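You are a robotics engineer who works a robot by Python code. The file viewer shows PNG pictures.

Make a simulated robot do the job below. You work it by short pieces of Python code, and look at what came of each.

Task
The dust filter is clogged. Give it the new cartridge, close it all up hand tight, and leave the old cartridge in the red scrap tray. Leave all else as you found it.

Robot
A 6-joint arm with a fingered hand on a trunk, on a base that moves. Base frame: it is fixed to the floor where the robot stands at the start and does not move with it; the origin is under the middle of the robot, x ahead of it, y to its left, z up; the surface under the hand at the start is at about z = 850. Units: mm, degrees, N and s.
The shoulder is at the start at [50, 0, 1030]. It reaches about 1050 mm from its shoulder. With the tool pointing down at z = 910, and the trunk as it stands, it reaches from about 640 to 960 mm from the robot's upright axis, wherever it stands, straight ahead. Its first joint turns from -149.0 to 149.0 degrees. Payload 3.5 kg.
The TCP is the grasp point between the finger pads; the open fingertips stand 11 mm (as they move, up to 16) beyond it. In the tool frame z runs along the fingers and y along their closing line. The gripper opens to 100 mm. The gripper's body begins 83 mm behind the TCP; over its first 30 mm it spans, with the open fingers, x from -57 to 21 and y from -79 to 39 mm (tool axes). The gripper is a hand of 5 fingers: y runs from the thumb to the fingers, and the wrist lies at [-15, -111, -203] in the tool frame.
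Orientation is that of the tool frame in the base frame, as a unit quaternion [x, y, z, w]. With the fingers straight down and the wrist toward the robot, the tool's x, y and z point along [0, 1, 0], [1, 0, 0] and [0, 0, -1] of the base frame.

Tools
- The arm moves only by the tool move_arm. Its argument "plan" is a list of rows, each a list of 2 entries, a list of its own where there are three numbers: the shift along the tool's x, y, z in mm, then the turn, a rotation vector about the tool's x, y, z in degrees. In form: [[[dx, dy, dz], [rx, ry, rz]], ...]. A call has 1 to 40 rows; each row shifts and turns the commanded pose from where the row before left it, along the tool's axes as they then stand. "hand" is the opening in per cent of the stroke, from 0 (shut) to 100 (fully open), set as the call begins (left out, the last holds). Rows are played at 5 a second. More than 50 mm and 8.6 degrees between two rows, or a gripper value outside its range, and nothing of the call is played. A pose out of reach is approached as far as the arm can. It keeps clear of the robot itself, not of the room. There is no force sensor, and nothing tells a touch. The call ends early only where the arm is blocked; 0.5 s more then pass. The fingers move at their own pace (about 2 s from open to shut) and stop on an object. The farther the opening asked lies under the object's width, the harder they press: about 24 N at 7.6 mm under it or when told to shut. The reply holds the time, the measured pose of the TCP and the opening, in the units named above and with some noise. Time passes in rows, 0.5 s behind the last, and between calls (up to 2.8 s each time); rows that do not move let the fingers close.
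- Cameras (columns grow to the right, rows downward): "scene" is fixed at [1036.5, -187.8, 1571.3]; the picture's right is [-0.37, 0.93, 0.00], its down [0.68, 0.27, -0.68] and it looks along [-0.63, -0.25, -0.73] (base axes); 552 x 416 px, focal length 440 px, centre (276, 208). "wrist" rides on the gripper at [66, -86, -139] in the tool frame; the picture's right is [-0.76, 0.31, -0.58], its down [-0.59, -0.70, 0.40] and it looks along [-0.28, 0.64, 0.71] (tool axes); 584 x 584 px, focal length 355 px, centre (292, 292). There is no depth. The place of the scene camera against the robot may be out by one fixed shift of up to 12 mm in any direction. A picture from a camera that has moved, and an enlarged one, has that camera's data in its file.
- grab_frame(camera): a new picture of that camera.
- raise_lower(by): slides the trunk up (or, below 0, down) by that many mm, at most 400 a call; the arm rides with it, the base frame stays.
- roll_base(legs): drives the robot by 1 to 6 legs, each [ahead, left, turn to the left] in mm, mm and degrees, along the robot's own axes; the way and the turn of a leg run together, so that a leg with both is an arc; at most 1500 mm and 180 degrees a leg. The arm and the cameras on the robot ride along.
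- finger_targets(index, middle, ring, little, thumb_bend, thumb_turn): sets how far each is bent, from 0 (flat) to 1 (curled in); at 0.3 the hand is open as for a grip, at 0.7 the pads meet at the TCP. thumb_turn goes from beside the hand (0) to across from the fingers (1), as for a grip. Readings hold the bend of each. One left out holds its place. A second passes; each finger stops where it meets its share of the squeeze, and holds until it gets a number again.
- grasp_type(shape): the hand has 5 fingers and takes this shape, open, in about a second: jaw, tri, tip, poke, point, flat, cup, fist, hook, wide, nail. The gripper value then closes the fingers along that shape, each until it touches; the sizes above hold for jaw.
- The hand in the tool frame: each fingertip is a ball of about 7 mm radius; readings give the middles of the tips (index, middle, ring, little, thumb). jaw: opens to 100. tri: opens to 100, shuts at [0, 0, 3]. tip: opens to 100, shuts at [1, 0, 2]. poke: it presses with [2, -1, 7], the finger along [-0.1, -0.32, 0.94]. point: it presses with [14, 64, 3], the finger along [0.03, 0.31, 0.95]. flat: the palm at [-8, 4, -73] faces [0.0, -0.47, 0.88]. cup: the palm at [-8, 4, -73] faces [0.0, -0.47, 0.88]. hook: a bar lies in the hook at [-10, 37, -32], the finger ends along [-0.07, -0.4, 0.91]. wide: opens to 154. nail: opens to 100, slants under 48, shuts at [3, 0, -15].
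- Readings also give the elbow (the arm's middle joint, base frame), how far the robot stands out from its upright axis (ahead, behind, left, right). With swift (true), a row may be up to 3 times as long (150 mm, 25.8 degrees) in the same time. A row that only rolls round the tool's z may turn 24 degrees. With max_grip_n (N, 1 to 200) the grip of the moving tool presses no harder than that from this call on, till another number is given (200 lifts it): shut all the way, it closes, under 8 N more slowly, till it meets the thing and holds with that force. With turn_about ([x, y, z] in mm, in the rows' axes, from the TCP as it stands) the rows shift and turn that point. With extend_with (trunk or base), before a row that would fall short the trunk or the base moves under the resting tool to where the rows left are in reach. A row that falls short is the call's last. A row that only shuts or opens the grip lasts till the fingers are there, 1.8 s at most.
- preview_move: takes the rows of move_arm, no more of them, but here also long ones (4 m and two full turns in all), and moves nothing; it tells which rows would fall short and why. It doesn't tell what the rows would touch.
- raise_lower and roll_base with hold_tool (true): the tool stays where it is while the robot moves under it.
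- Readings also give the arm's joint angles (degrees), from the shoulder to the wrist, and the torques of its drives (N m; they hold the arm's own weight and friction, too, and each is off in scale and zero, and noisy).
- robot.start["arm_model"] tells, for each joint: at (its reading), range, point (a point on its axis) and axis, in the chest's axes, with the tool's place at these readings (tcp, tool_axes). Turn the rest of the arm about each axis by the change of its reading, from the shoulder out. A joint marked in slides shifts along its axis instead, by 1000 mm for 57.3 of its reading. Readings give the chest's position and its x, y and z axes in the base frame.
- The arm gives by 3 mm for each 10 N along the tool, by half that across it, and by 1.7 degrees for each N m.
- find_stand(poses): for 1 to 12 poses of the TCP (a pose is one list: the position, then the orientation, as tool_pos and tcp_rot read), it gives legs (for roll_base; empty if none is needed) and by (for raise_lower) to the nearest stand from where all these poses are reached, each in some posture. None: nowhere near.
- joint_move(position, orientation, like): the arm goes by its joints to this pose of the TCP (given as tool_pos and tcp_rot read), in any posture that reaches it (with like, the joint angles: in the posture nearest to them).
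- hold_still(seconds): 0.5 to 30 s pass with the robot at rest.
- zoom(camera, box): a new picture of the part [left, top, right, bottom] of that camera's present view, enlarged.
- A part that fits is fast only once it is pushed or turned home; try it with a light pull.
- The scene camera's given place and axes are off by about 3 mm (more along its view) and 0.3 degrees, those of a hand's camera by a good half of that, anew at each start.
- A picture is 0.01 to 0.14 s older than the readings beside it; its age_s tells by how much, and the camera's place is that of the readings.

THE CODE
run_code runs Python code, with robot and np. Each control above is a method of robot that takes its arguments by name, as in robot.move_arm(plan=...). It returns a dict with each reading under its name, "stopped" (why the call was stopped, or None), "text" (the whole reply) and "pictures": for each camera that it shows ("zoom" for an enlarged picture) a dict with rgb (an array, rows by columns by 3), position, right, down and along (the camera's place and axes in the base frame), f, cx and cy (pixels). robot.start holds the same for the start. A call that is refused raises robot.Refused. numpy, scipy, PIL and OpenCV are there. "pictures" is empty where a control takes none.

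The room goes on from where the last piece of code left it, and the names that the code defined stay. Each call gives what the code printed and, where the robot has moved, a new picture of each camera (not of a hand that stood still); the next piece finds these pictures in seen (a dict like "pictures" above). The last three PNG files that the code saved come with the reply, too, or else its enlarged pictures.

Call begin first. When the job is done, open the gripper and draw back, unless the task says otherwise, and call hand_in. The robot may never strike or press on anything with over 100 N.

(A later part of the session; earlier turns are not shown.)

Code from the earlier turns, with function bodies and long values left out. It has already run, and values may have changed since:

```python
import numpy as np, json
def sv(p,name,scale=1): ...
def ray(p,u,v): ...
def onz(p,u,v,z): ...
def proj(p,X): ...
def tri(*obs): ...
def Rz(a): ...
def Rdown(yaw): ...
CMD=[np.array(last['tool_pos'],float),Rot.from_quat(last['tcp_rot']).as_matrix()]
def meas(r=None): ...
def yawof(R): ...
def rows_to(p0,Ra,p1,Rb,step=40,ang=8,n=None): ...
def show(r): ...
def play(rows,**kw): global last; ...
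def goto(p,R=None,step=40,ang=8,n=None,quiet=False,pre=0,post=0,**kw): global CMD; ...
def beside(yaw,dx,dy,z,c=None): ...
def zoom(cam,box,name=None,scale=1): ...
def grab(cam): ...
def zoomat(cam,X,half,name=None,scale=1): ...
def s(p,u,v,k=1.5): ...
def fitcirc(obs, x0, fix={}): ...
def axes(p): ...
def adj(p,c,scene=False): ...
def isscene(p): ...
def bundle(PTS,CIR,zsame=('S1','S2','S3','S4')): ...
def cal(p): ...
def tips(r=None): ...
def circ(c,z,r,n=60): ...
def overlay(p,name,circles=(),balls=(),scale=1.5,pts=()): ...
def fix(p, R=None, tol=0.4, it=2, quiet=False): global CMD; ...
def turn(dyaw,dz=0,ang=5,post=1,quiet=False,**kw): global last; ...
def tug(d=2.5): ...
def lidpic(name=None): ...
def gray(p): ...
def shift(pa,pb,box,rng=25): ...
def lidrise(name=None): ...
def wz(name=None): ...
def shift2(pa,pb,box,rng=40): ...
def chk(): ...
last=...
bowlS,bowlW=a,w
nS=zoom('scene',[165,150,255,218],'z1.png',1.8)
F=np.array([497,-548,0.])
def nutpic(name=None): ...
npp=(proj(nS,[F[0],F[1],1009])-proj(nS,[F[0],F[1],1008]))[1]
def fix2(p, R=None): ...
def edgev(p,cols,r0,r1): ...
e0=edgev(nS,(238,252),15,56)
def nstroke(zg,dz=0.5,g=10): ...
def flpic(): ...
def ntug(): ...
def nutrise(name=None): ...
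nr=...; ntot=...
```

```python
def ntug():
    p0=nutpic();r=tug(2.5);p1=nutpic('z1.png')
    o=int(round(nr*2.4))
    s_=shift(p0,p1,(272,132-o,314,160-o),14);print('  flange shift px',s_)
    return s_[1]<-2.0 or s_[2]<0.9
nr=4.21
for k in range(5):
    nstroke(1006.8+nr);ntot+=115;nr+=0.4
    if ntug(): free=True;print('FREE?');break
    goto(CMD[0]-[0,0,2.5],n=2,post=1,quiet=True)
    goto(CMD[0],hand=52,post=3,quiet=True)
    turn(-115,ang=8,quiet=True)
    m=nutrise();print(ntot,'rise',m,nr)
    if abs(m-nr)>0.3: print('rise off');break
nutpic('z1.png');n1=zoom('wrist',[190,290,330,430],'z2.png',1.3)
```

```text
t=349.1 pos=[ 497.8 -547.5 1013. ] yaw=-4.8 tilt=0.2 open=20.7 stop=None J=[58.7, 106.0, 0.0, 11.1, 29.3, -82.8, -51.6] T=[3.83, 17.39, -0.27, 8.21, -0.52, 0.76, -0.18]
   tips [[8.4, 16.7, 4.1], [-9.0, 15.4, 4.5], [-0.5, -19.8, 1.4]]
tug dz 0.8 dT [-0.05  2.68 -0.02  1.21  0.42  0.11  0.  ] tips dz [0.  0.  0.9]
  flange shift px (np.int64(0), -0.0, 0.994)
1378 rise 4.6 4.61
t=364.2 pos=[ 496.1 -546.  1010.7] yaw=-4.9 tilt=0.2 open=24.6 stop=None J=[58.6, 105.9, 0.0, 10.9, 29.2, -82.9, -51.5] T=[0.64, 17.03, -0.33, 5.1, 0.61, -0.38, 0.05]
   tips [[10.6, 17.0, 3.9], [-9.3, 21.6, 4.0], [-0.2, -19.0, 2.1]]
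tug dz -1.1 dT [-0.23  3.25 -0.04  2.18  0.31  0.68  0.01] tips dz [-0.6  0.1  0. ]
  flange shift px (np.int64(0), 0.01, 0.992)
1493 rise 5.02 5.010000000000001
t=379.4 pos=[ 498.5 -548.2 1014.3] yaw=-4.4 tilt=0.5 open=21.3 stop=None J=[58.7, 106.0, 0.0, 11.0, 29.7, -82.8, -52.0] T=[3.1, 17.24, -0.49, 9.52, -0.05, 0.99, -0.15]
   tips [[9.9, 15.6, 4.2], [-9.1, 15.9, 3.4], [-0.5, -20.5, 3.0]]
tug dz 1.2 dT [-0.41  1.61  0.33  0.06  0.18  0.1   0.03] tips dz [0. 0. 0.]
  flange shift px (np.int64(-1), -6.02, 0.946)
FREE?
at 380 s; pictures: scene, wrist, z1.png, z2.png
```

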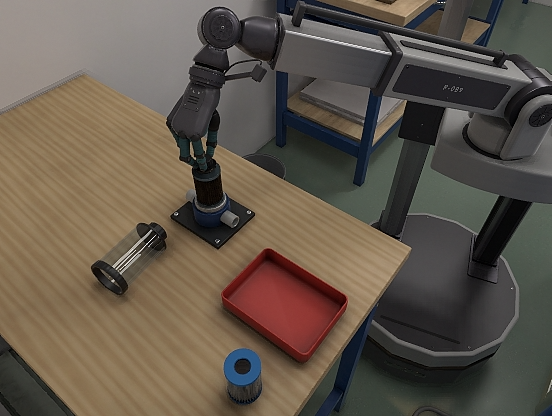

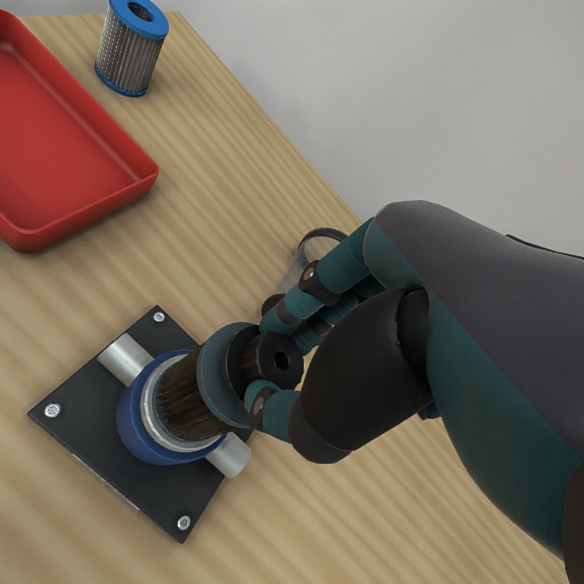

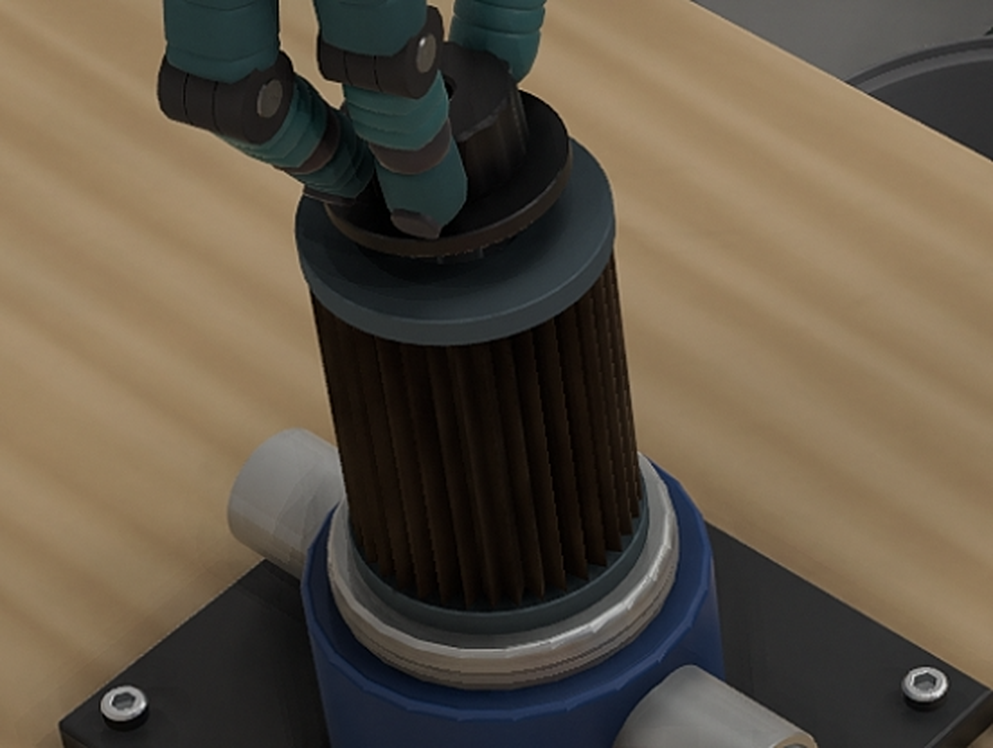

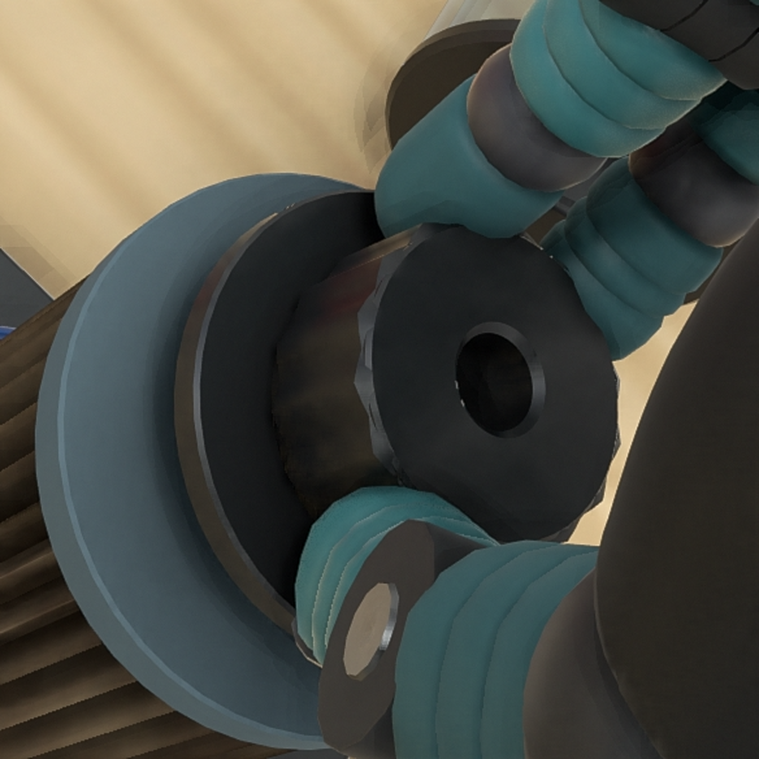

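```python
def nz(name=None): return zoom('wrist',[190,290,330,430],name,1.3)
NB=(255,200,440,340)
def nchk(name=None):
    w=nz(name);s_=shift2(n1,w,NB);print('  slip',s_,[last['fingertips'][i] for i in (0,1,4)]);return s_
for i in range(3):
    goto(CMD[0]+[0,0,6],step=2,post=1);nchk('z2.png')
a=zoom('scene',[165,130,255,198],'z1.png',1.8)
cS,cW=cal(bowlS),cal(bowlW)
print('knob centre',onz(cW,260/1.5,720/1.5,887),'collar centre',onz(cS,305/1.8,546/1.8,889))
```

```text
t=381.5 pos=[ 498.1 -548.  1021.3] yaw=-4.6 tilt=0.4 open=19.3 stop=None J=[58.8, 106.6, 0.0, 11.2, 29.6, -83.5, -51.5] T=[1.47, 17.3, -0.4, 7.11, 0.08, 0.39, -0.09]
  slip (6, 5, 0.901) [[9.9, 15.6, 4.2], [-9.2, 14.9, 3.2], [-0.7, -21.4, 3.0]]
t=382.7 pos=[ 498.1 -548.8 1026.5] yaw=-4.6 tilt=0.4 open=19.9 stop=None J=[58.7, 107.1, 0.0, 11.3, 29.5, -83.9, -51.2] T=[0.9, 17.57, -0.11, 8.04, 0.74, 0.5, 0.01]
  slip (-4, 7, 0.81) [[9.2, 13.9, 4.9], [-9.0, 15.3, 2.9], [-0.6, -21.9, 3.4]]
t=383.6 pos=[ 497.9 -550.  1033.4] yaw=-4.6 tilt=0.4 open=19.9 stop=None J=[58.8, 107.6, 0.0, 11.4, 29.5, -84.4, -51.0] T=[0.57, 17.89, -0.54, 7.79, 0.7, 0.47, 0.03]
  slip (-5, 7, 0.815) [[9.2, 13.9, 4.9], [-9.0, 15.3, 2.9], [-0.6, -21.9, 3.4]]
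knob centre [ 596.62 -613.96  887.  ] collar centre [ 737.74 -638.01  889.  ]
at 384 s; pictures: scene, wrist, z2.png, z1.png
```

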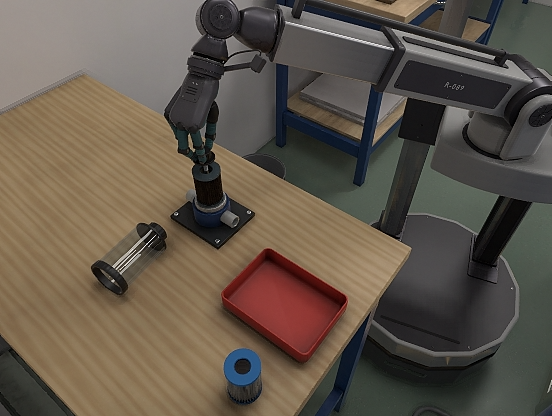

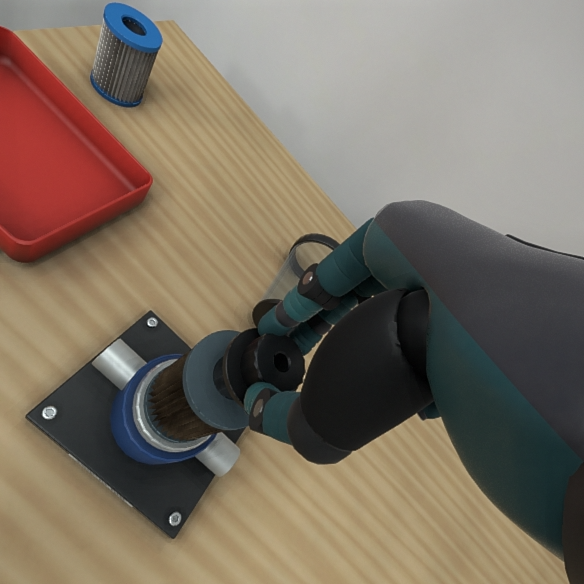

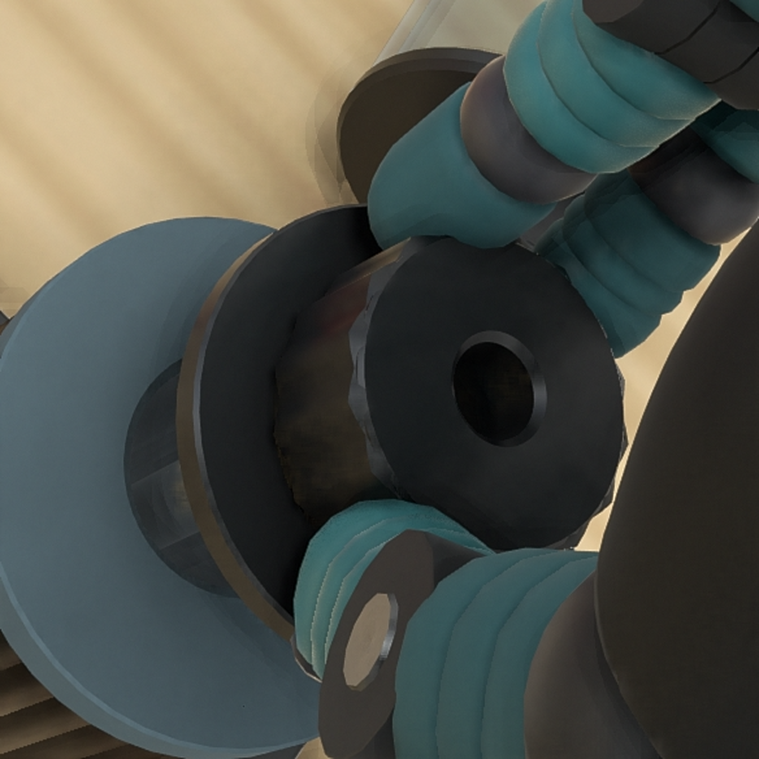

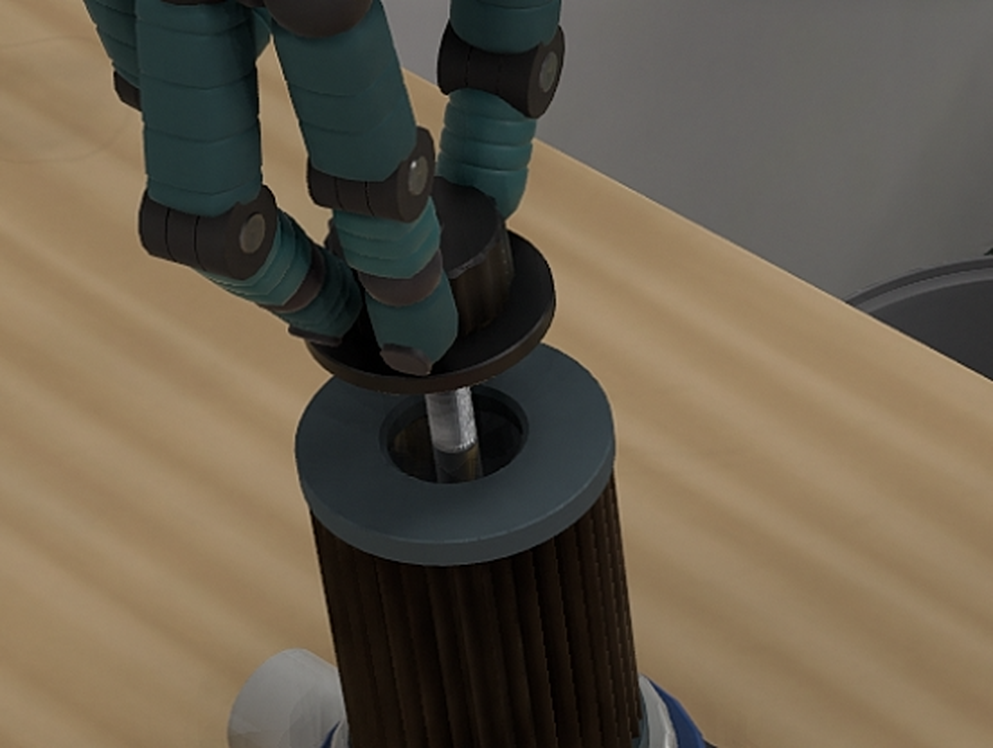

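```python
n1=nz()
NP=np.array([660,-505.])
print(robot.preview_move(plan=rows_to(CMD[0],CMD[1],np.array([NP[0],NP[1],1040]),Rdown(-45),n=1)+[[[0,0,175],[0,0,0]]])['text'])
goto(CMD[0]+[0,0,6],step=3,quiet=True)
goto([NP[0]-50,NP[1],1035],Rdown(-35),step=8,ang=3);s_=nchk()
goto([NP[0],NP[1],960],Rdown(-45),step=8,ang=3);s_=nchk()
goto([NP[0],NP[1],880],step=8,post=1);s_=nchk('z2.png')
a=zoomat('scene',[NP[0],NP[1],880],35,'z1.png',1.6)
```

```text
every row is in reach
fingertips at the last pose, as now bent (base frame): [[676.0, -508.0, 861.0], [665.0, -523.0, 862.0], [630.0, -508.0, 920.0], [625.0, -515.0, 927.0], [644.0, -490.0, 862.0]]
t=388.1 pos=[ 610.3 -504.9 1035.2] yaw=-34.7 tilt=0.2 open=21.1 stop=None J=[44.5, 107.8, 0.0, 11.4, 6.2, -71.3, -9.9] T=[0.19, 17.96, -0.6, 8.04, 0.07, 0.86, 0.01]
  slip (0, -4, 0.802) [[8.2, 14.7, 3.8], [-9.3, 16.3, 3.0], [0.7, -21.4, 2.7]]
t=391.2 pos=[ 660.7 -505.7  959.3] yaw=-45.0 tilt=0.0 open=20.3 stop=None J=[39.9, 101.1, 0.0, 12.3, -3.3, -64.2, 5.4] T=[0.14, 18.85, 0.07, 4.79, -0.08, 0.83, -0.03]
  slip (1, -4, 0.728) [[8.2, 14.7, 3.8], [-9.6, 16.5, 4.0], [0.7, -21.4, 2.7]]
t=393.5 pos=[ 661.  -504.6  880. ] yaw=-45.0 tilt=0.1 open=18.6 stop=None J=[39.9, 94.5, 0.0, 11.6, -3.5, -57.7, 5.8] T=[0.46, 19.72, -0.73, 1.51, -0.1, 0.88, 0.04]
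  slip (2, -1, 0.491) [[9.1, 14.4, 3.7], [-9.1, 16.3, 3.9], [0.7, -21.4, 2.7]]
at 394 s; pictures: scene, wrist, z2.png, z1.png
```

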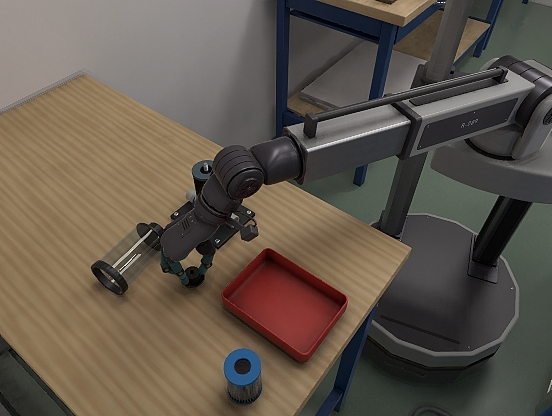

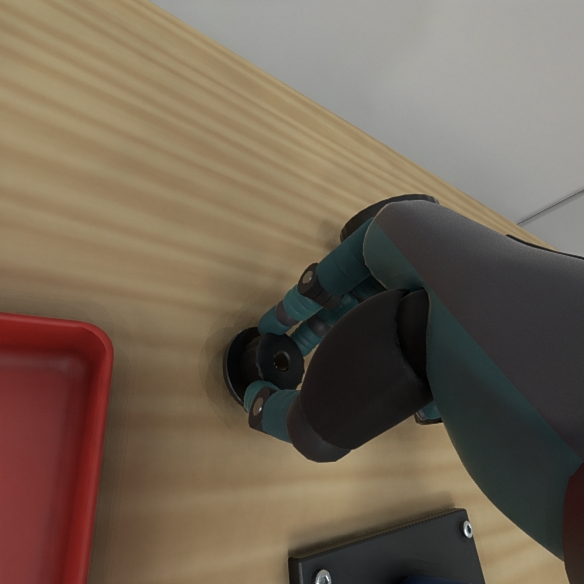

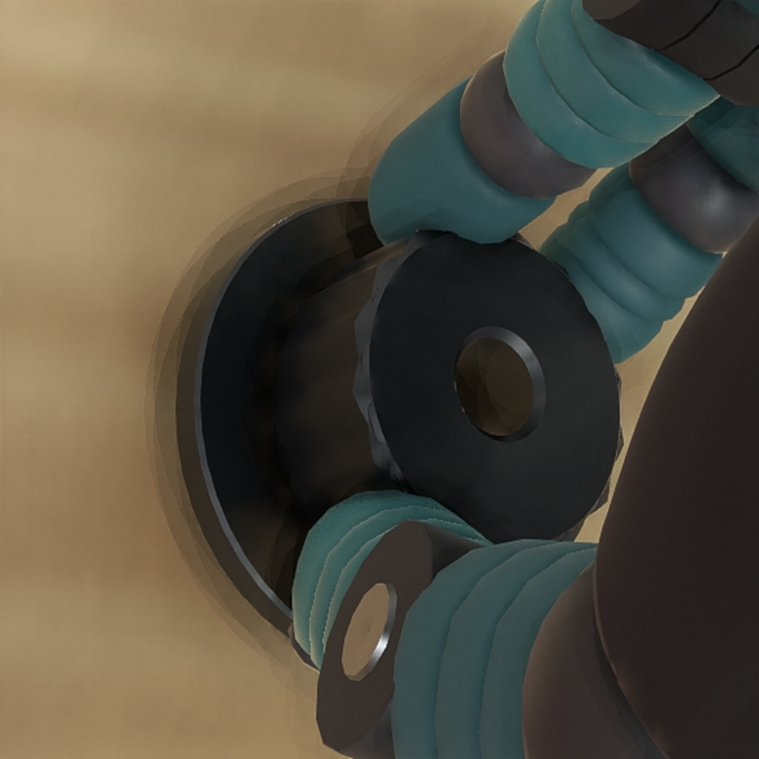

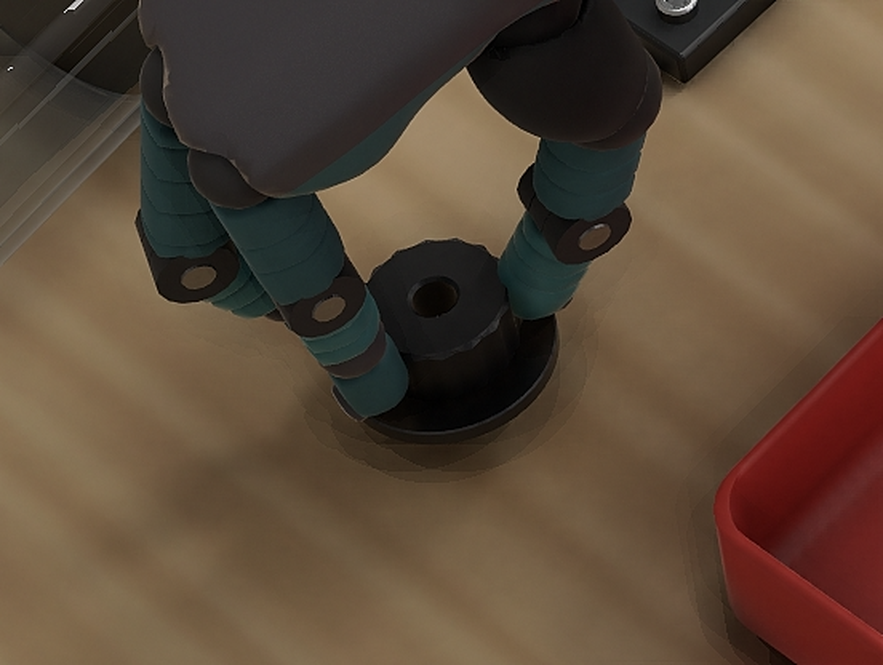

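```python
def probe(maxd,step=1.0,dT=2.2,verbose=True):
    Ts=[last['joint torques'][1]];d=0
    while d<maxd-1e-6:
        r=goto(CMD[0]-[0,0,step],post=1,quiet=True);d+=step
        T=r['joint torques'][1]
        if verbose: print('  cmd',round(CMD[0][2],1),'pos',r['tool_pos'],'T',r['joint torques'])
        if T<np.median(Ts[:4])-dT: return True
        Ts.append(T)
    return False
print(probe(18,1.5))
nz('z2.png')
goto(CMD[0]+[0,0,0.7],hand=50,post=3)
a=zoomat('scene',[NP[0],NP[1],870],35,'z1.png',1.6)
nutW=nz('z3.png');nutS=a
goto(CMD[0]+[0,0,60],step=10)
```

```text
cmd 878.5 pos [658.8, -505.1, 879.7] T [-0.1, 18.94, 0.09, 1.94, -0.11, 0.9, 0.05]
  cmd 877.0 pos [661.2, -504.8, 878.4] T [0.15, 18.98, -0.33, 1.13, -0.03, 0.79, 0.04]
  cmd 875.5 pos [661.4, -505.2, 876.7] T [0.5, 19.11, -0.7, 1.93, -0.05, 0.84, 0.08]
  cmd 874.0 pos [660.3, -503.5, 876.0] T [0.37, 19.82, -0.25, 1.9, -0.04, 0.82, 0.01]
  cmd 872.5 pos [659.9, -504.7, 873.8] T [-0.11, 18.88, -0.51, 1.28, -0.13, 0.76, 0.07]
  cmd 871.0 pos [659.6, -505.5, 871.8] T [-0.07, 18.73, -0.24, 1.38, -0.1, 0.81, 0.05]
  cmd 869.5 pos [660.9, -504.8, 870.5] T [0.61, 18.85, -0.43, 1.15, 0.03, 0.78, -0.01]
  cmd 868.0 pos [660.7, -504.9, 869.9] T [0.3, 19.67, -0.42, 1.75, -0.09, 0.8, 0.04]
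  cmd 866.5 pos [661.7, -506.0, 868.2] T [0.67, 18.92, -0.88, 1.75, -0.18, 0.77, 0.0]
  cmd 865.0 pos [660.2, -505.6, 868.0] T [-0.38, 16.94, -0.34, 1.26, -0.07, 0.69, 0.05]
  cmd 863.5 pos [660.3, -504.3, 866.5] T [-0.23, 15.62, -0.06, 1.87, -0.04, 0.6, 0.05]
True
t=402.4 pos=[ 660.1 -504.3  864.2] yaw=-45.0 tilt=0.2 open=50.0 stop=None J=[39.9, 93.2, 0.0, 11.6, -3.6, -56.4, 5.9] T=[0.01, 18.98, -0.5, 1.31, 0.01, 0.84, 0.04]
t=404.0 pos=[ 659.7 -504.2  924.1] yaw=-45.0 tilt=0.3 open=50.0 stop=None J=[39.9, 98.3, 0.0, 11.9, -3.4, -61.5, 5.5] T=[0.3, 18.59, -0.53, 3.83, -0.09, 0.77, 0.05]
at 404 s; pictures: scene, wrist, z2.png, z1.png, z3.png
```

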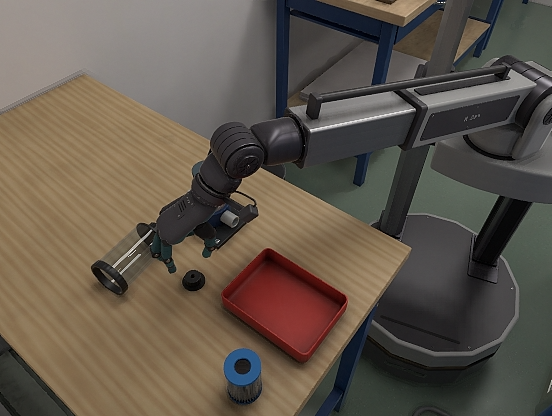

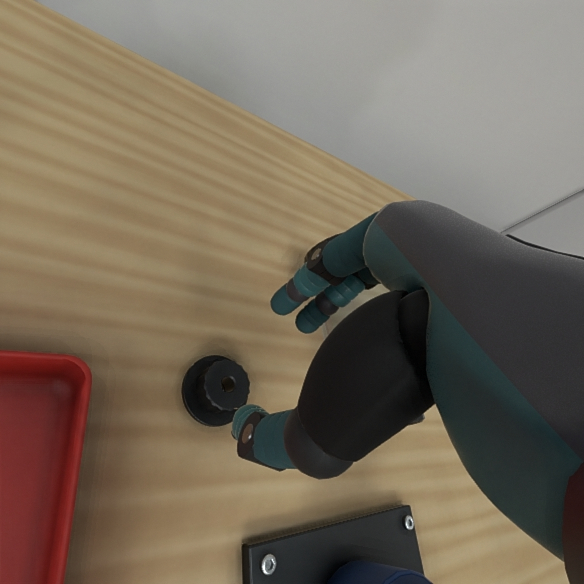

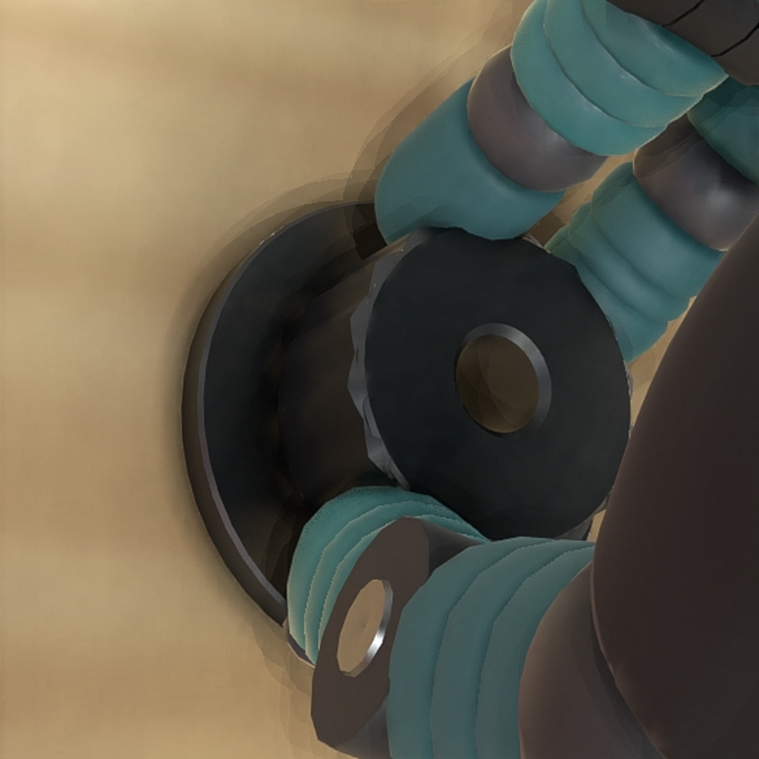

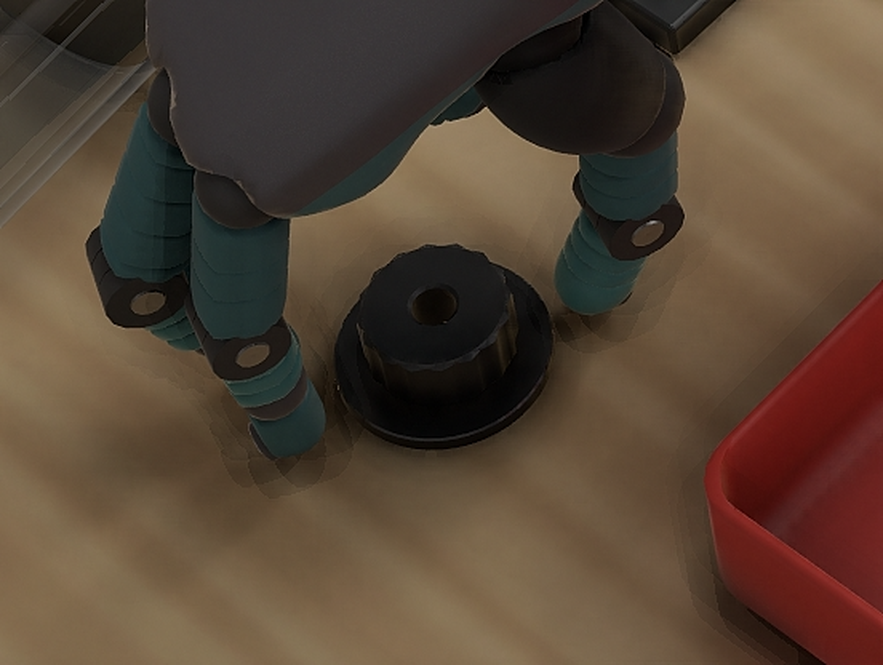

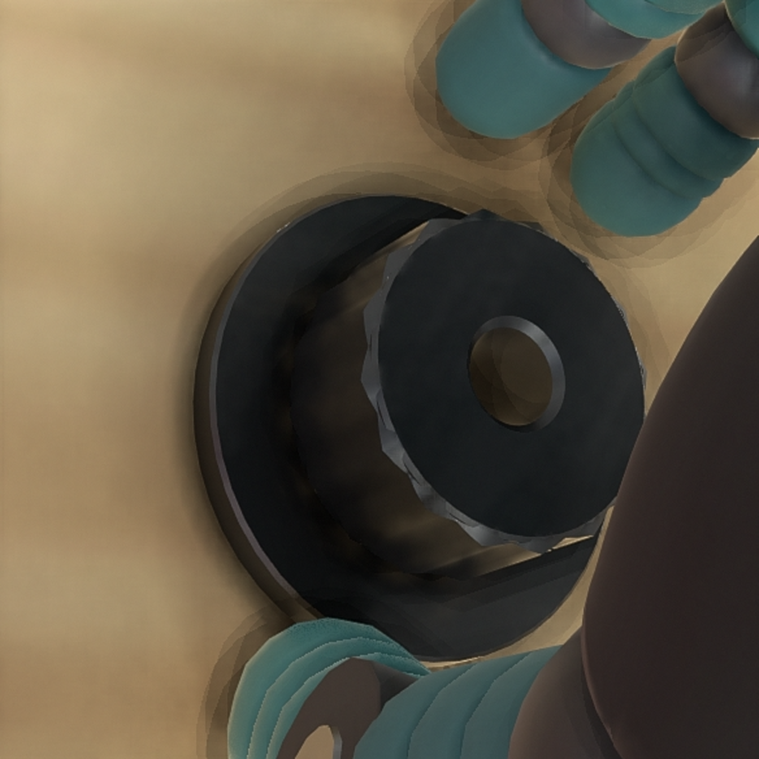

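```python
goto([NP[0],NP[1],1050],step=25,hand=84)
goto([F[0],F[1],1045],Rdown(-45),step=25,post=1)
fix2([F[0],F[1],1045])
cS0=zoom('scene',[165,150,255,218],'z1.png',1.6)
goto([F[0],F[1],969],step=10,post=1)
fix2([F[0],F[1],969])
r=goto(CMD[0],hand=0,max_grip_n=16,post=4);print(r['fingertips'])
def cz(name=None): return zoom('wrist',[140,270,340,470],name,1.3)
c0=cz('z2.png')
for i in range(4):
    goto(CMD[0]+[0,0,2.5],step=1.5,post=1)
c1=cz('z3.png')
a=zoom('scene',[165,150,255,218],'z1.png',1.6)
```

```text
t=405.6 pos=[ 659.5 -504.3 1051.7] yaw=-44.8 tilt=0.0 open=85.3 stop=None J=[39.9, 108.3, 0.0, 13.5, -3.2, -71.5, 4.9] T=[0.49, 18.16, -0.84, 8.15, -0.05, 0.83, -0.01]
t=407.5 pos=[ 497.  -547.1 1047. ] yaw=-44.8 tilt=0.2 open=85.3 stop=None J=[53.2, 110.2, 0.0, 9.0, 5.3, -73.6, -8.2] T=[0.15, 17.03, -0.13, 9.52, 0.04, 0.72, 0.02]
t=410.1 pos=[ 498.7 -549.2  967.6] yaw=-44.8 tilt=0.2 open=85.3 stop=None J=[53.2, 103.2, 0.0, 7.9, 5.5, -66.7, -8.9] T=[-0.06, 16.98, -0.56, 5.59, 0.04, 0.91, 0.01]
t=413.9 pos=[ 496.1 -549.1  969.4] yaw=-44.7 tilt=0.6 open=49.5 stop=None J=[53.3, 103.4, 0.0, 7.7, 5.4, -66.4, -9.0] T=[0.44, 16.95, -0.05, 6.13, 0.16, 0.89, 0.07]
[[8.5, 30.2, 4.3], [-8.6, 26.9, 5.1], [-23.0, -19.2, -49.6], [-31.6, -18.1, -60.3], [1.2, -33.0, 4.0]]
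t=414.7 pos=[ 496.7 -549.2  971. ] yaw=-44.7 tilt=0.6 open=49.2 stop=None J=[53.3, 103.6, 0.0, 7.8, 5.4, -66.6, -9.0] T=[-0.02, 16.85, -0.17, 6.3, 0.14, 0.95, 0.03]
t=415.5 pos=[ 496.8 -548.5  975.7] yaw=-44.7 tilt=0.6 open=49.2 stop=None J=[53.3, 103.8, 0.0, 7.8, 5.4, -66.8, -9.0] T=[0.89, 17.62, -0.8, 6.75, 0.09, 0.82, -0.03]
t=416.3 pos=[ 496.1 -548.7  976.9] yaw=-44.7 tilt=0.6 open=49.2 stop=None J=[53.3, 104.0, 0.0, 7.8, 5.4, -67.0, -9.0] T=[0.65, 16.93, -0.28, 6.35, 0.12, 0.88, 0.05]
t=417.0 pos=[ 497.1 -548.9  978.8] yaw=-44.7 tilt=0.6 open=48.9 stop=None J=[53.3, 104.3, 0.0, 7.8, 5.4, -67.3, -8.9] T=[0.45, 16.95, 0.02, 6.5, 0.14, 0.84, 0.0]
at 417 s; pictures: scene, wrist, z2.png, z3.png, z1.png
```

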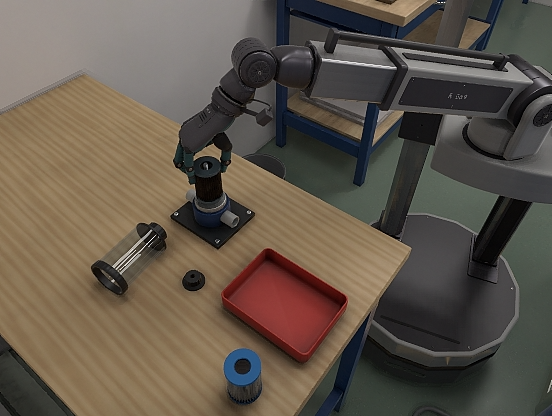

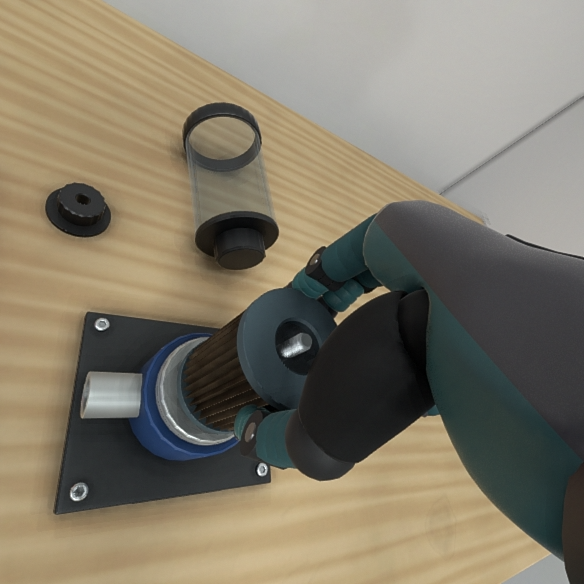

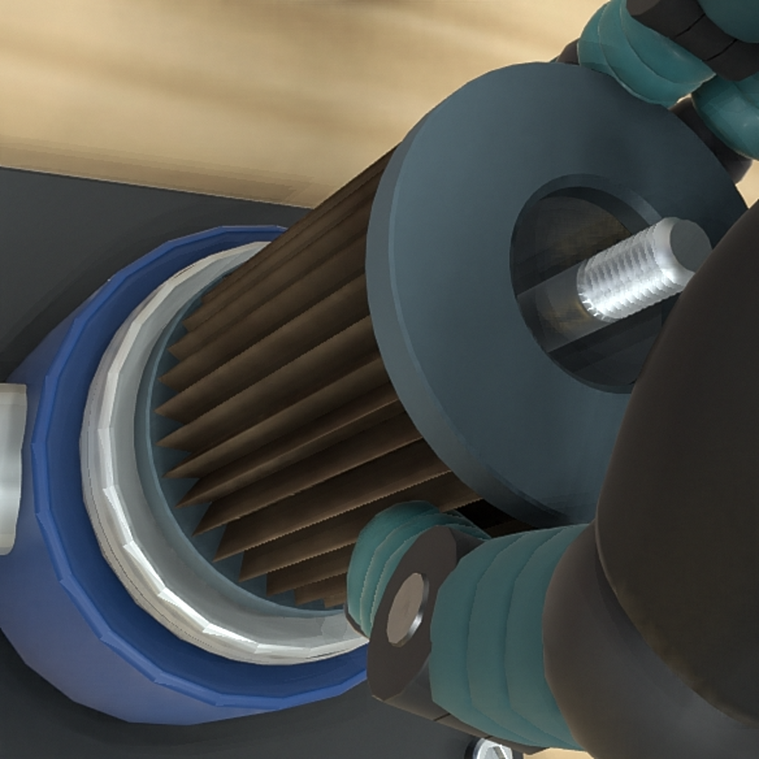

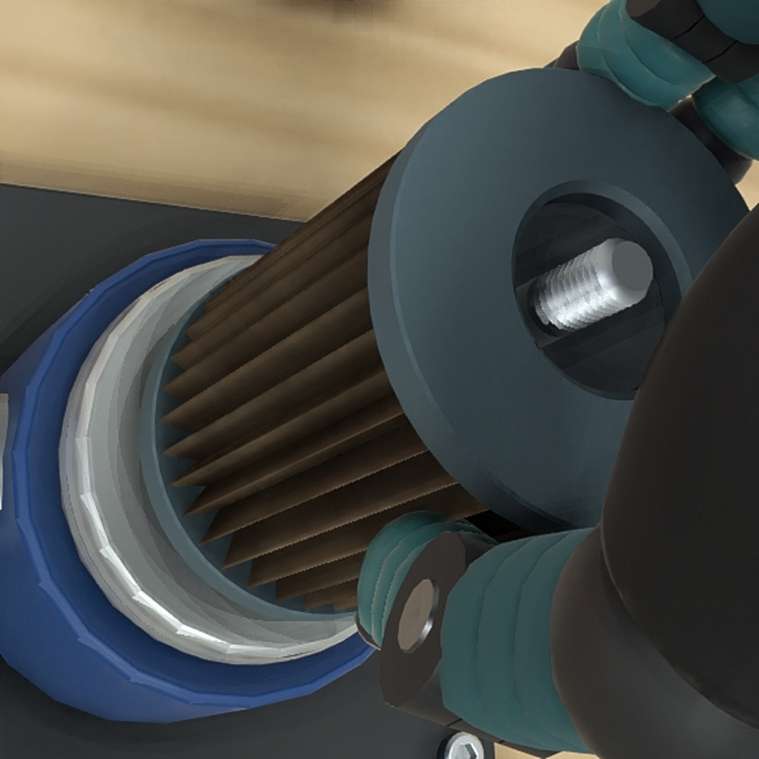

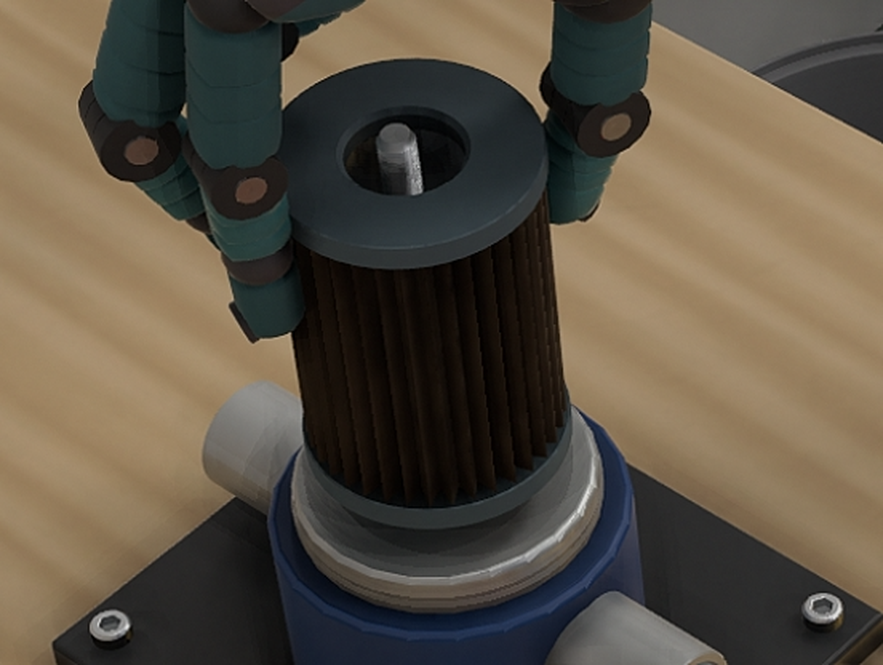

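```python
CB=(270,60,420,300)
def cchk(name=None):
    w=cz(name);s_=shift2(c1,w,CB);print('  slip',s_,[last['fingertips'][i] for i in (0,1,4)]);return s_
for i in range(3):
    goto(CMD[0]+[0,0,35],step=5,post=1);s_=cchk('z2.png')
    if abs(s_[0])+abs(s_[1])>25: break
a=zoom('scene',[155,125,275,235],'z1.png',1.8)
```

```text
t=418.8 pos=[ 496.6 -548.4 1014.1] yaw=-44.7 tilt=0.6 open=48.9 stop=None J=[53.2, 107.3, 0.0, 8.3, 5.2, -70.3, -8.5] T=[-0.04, 17.42, -0.09, 7.71, 0.15, 0.87, 0.02]
  slip (-1, -2, 0.982) [[8.5, 30.2, 4.3], [-8.6, 26.9, 5.1], [-0.2, -33.4, 2.7]]
t=420.5 pos=[ 497.7 -547.8 1049.2] yaw=-44.7 tilt=0.6 open=48.9 stop=None J=[53.2, 110.4, 0.0, 9.0, 5.2, -73.3, -8.3] T=[0.65, 17.05, -0.48, 8.95, 0.1, 0.84, 0.02]
  slip (-1, -2, 0.982) [[8.5, 30.2, 4.3], [-8.6, 26.9, 5.1], [-0.2, -33.4, 2.7]]
t=422.3 pos=[ 496.2 -547.6 1082.7] yaw=-44.7 tilt=0.6 open=48.9 stop=None J=[53.2, 113.3, 0.0, 9.7, 5.1, -76.2, -8.0] T=[0.6, 17.59, -0.49, 11.14, 0.1, 0.77, 0.03]
  slip (-1, -2, 0.978) [[8.5, 30.2, 4.3], [-8.6, 26.9, 5.1], [-0.2, -33.4, 2.7]]
at 422 s; pictures: scene, wrist, z2.png, z1.png
```

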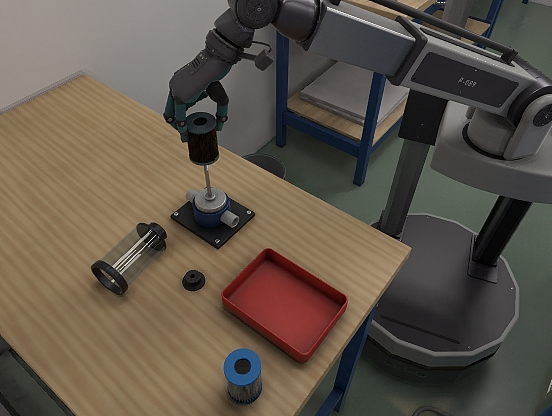

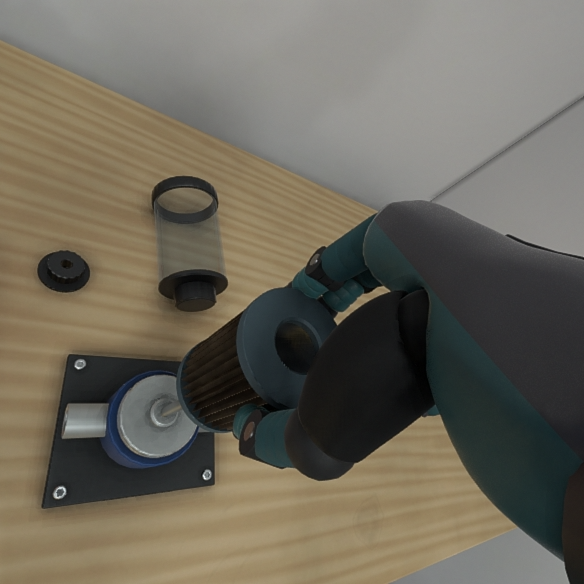

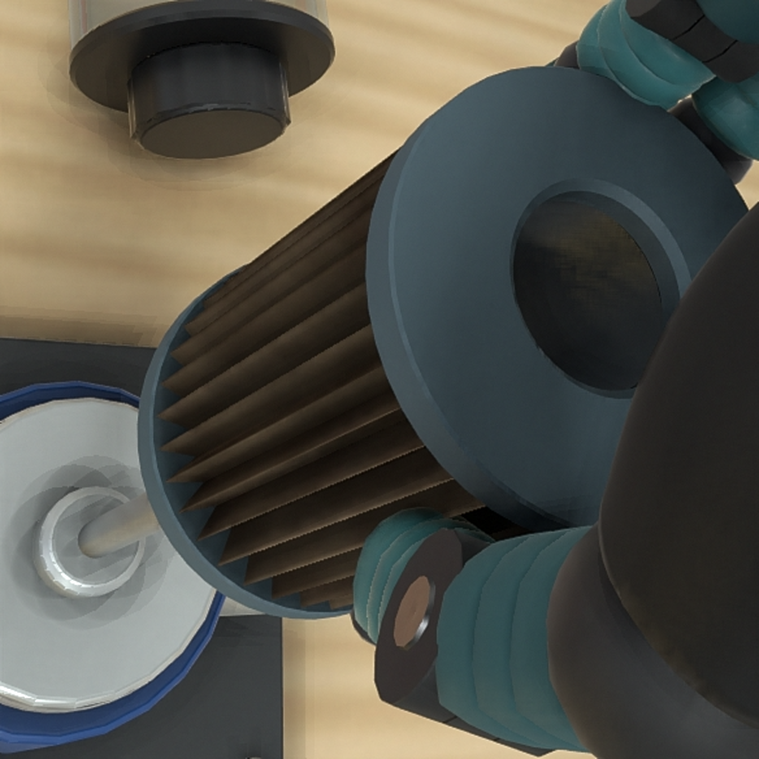

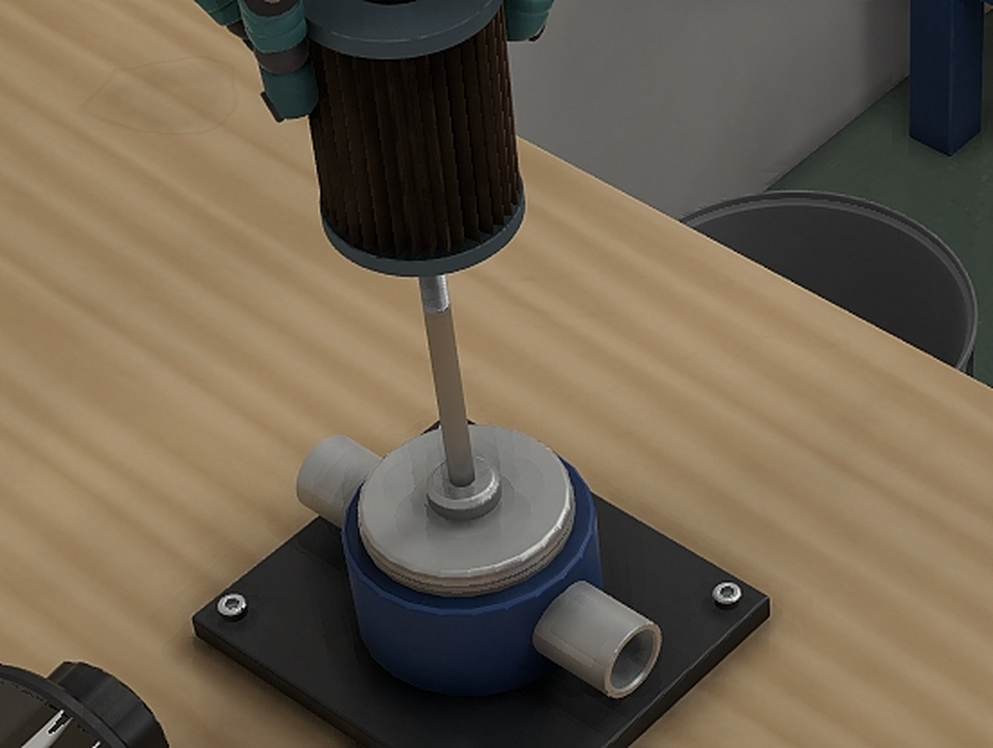

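```python
TP=np.array([643,-326.])
print(robot.preview_move(plan=rows_to(CMD[0],CMD[1],np.array([TP[0],TP[1],1000]),Rdown(-40),n=1)+[[[0,0,95],[0,0,0]]])['text'])
goto([560,-452,1083],Rdown(-43),step=12);cchk()
goto([TP[0],TP[1],1000],Rdown(-40),step=12);cchk()
goto([TP[0],TP[1],920],step=8,post=1);cchk()
ok=probe(15,1.5);print(ok)
a=zoomat('scene',[TP[0],TP[1],890],60,'z1.png',1.6)
```

```text
every row is in reach
fingertips at the last pose, as now bent (base frame): [[671.0, -341.0, 900.0], [657.0, -352.0, 900.0], [613.0, -332.0, 959.0], [608.0, -340.0, 967.0], [617.0, -306.0, 901.0]]
t=424.7 pos=[ 559.  -450.7 1084. ] yaw=-43.0 tilt=0.4 open=48.9 stop=None J=[42.6, 114.2, 0.0, 8.2, -0.6, -77.2, 0.1] T=[0.52, 16.18, -0.21, 11.35, 0.11, 0.95, 0.04]
  slip (-1, -2, 0.961) [[8.5, 30.2, 4.3], [-10.2, 27.3, 5.0], [-0.2, -33.4, 2.7]]
t=428.3 pos=[ 642.3 -325.9  998.6] yaw=-39.9 tilt=0.5 open=44.9 stop=None J=[27.9, 106.8, 0.0, 6.2, -7.9, -70.3, 12.1] T=[0.57, 16.58, -0.46, 8.25, -0.11, 0.87, -0.01]
  slip (6, -9, 0.907) [[7.5, 30.2, 4.9], [-8.1, 26.9, 3.8], [0.6, -33.4, 2.3]]
t=430.8 pos=[ 642.4 -325.1  918.6] yaw=-39.9 tilt=0.6 open=43.3 stop=None J=[28.0, 99.2, 0.0, 5.2, -8.3, -62.7, 13.3] T=[0.28, 17.05, -0.27, 4.57, -0.22, 0.81, 0.02]
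  slip (30, 40, 0.457) [[8.0, 30.3, 3.7], [-8.1, 26.9, 3.8], [-0.1, -33.3, 3.5]]
  cmd 918.5 pos [643.5, -326.4, 918.6] T [0.52, 16.17, 0.02, 3.9, -0.13, 0.88, -0.04]
  cmd 917.0 pos [644.2, -326.2, 916.8] T [-0.04, 16.6, -0.09, 4.02, -0.17, 0.92, 0.07]
  cmd 915.5 pos [642.6, -325.7, 914.7] T [0.07, 16.57, 0.07, 3.98, -0.2, 0.83, -0.01]
  cmd 914.0 pos [642.1, -325.5, 914.4] T [0.8, 15.27, -0.16, 3.85, -0.16, 0.42, -0.03]
  cmd 912.5 pos [644.6, -325.1, 914.0] T [1.41, 13.91, -0.12, 3.18, -0.33, 0.32, -0.05]
True
at 434 s; pictures: scene, wrist, z1.png
```

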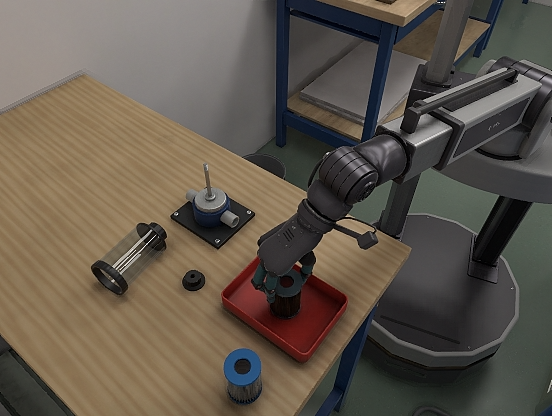

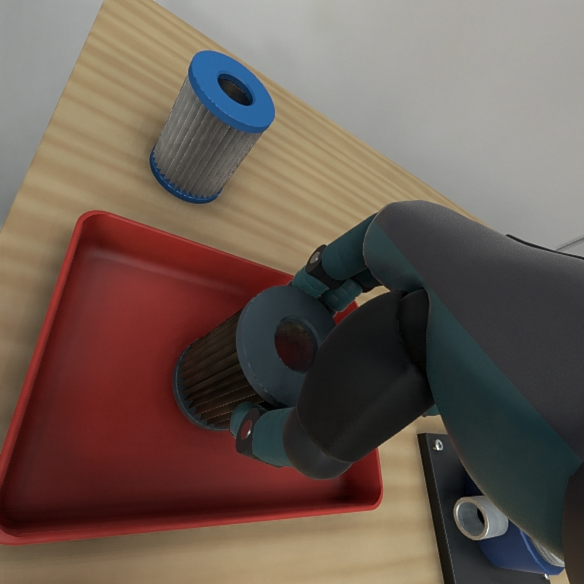

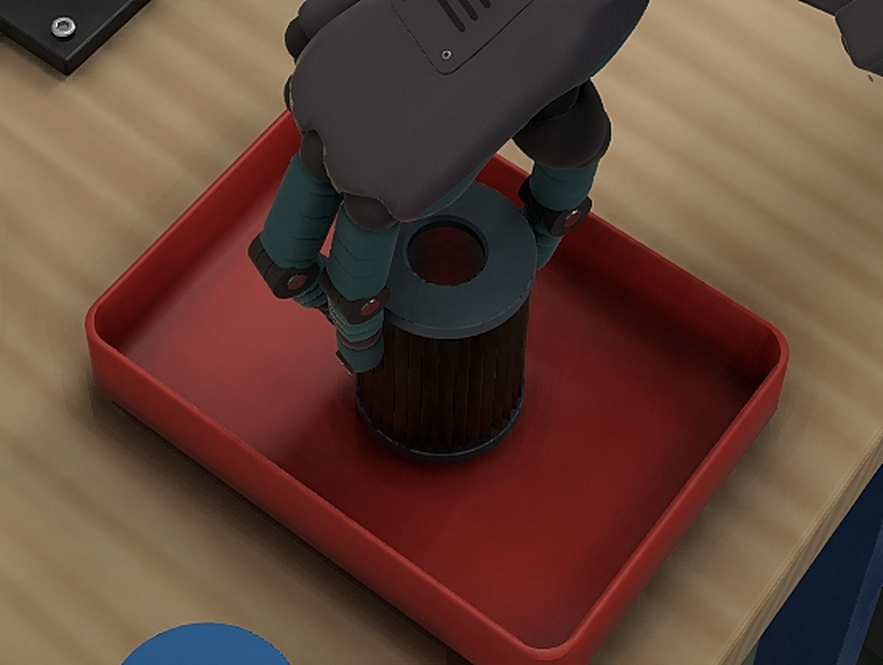

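```python
goto(CMD[0]+[0,0,1],hand=84,post=4)
goto(CMD[0]+[0,0,75],step=12,post=1)
NC=np.array([805,-333,0.])
kA=zoomat('wrist',[NC[0],NC[1],900],70,'z1.png',1.4)
goto(*beside(-60,-40,-20,1000,c=NC),step=20,post=2)
kB=zoomat('wrist',[NC[0],NC[1],900],80,'z2.png',1.4)
kS_=zoom('scene',[195,342,291,414],'z3.png',1.6)
```

```text
t=435.1 pos=[ 642.2 -326.1  912.5] yaw=-39.9 tilt=0.5 open=85.7 stop=None J=[28.0, 98.5, 0.0, 5.2, -8.4, -62.0, 13.4] T=[0.35, 16.52, -0.33, 4.17, -0.17, 0.84, 0.02]
t=437.1 pos=[ 642.5 -326.5  986.7] yaw=-39.9 tilt=0.6 open=85.3 stop=None J=[28.0, 105.8, 0.0, 6.1, -7.9, -69.2, 12.3] T=[-0.13, 16.17, -0.24, 7.39, -0.18, 0.69, 0.08]
t=439.2 pos=[ 761.3 -336.3  998.8] yaw=-60.0 tilt=0.5 open=85.3 stop=None J=[20.9, 103.9, 0.0, 13.2, -23.5, -75.0, 39.2] T=[0.64, 19.28, -0.36, 6.0, -0.54, 0.66, 0.0]
at 439 s; pictures: scene, wrist, z1.png, z2.png, z3.png
```

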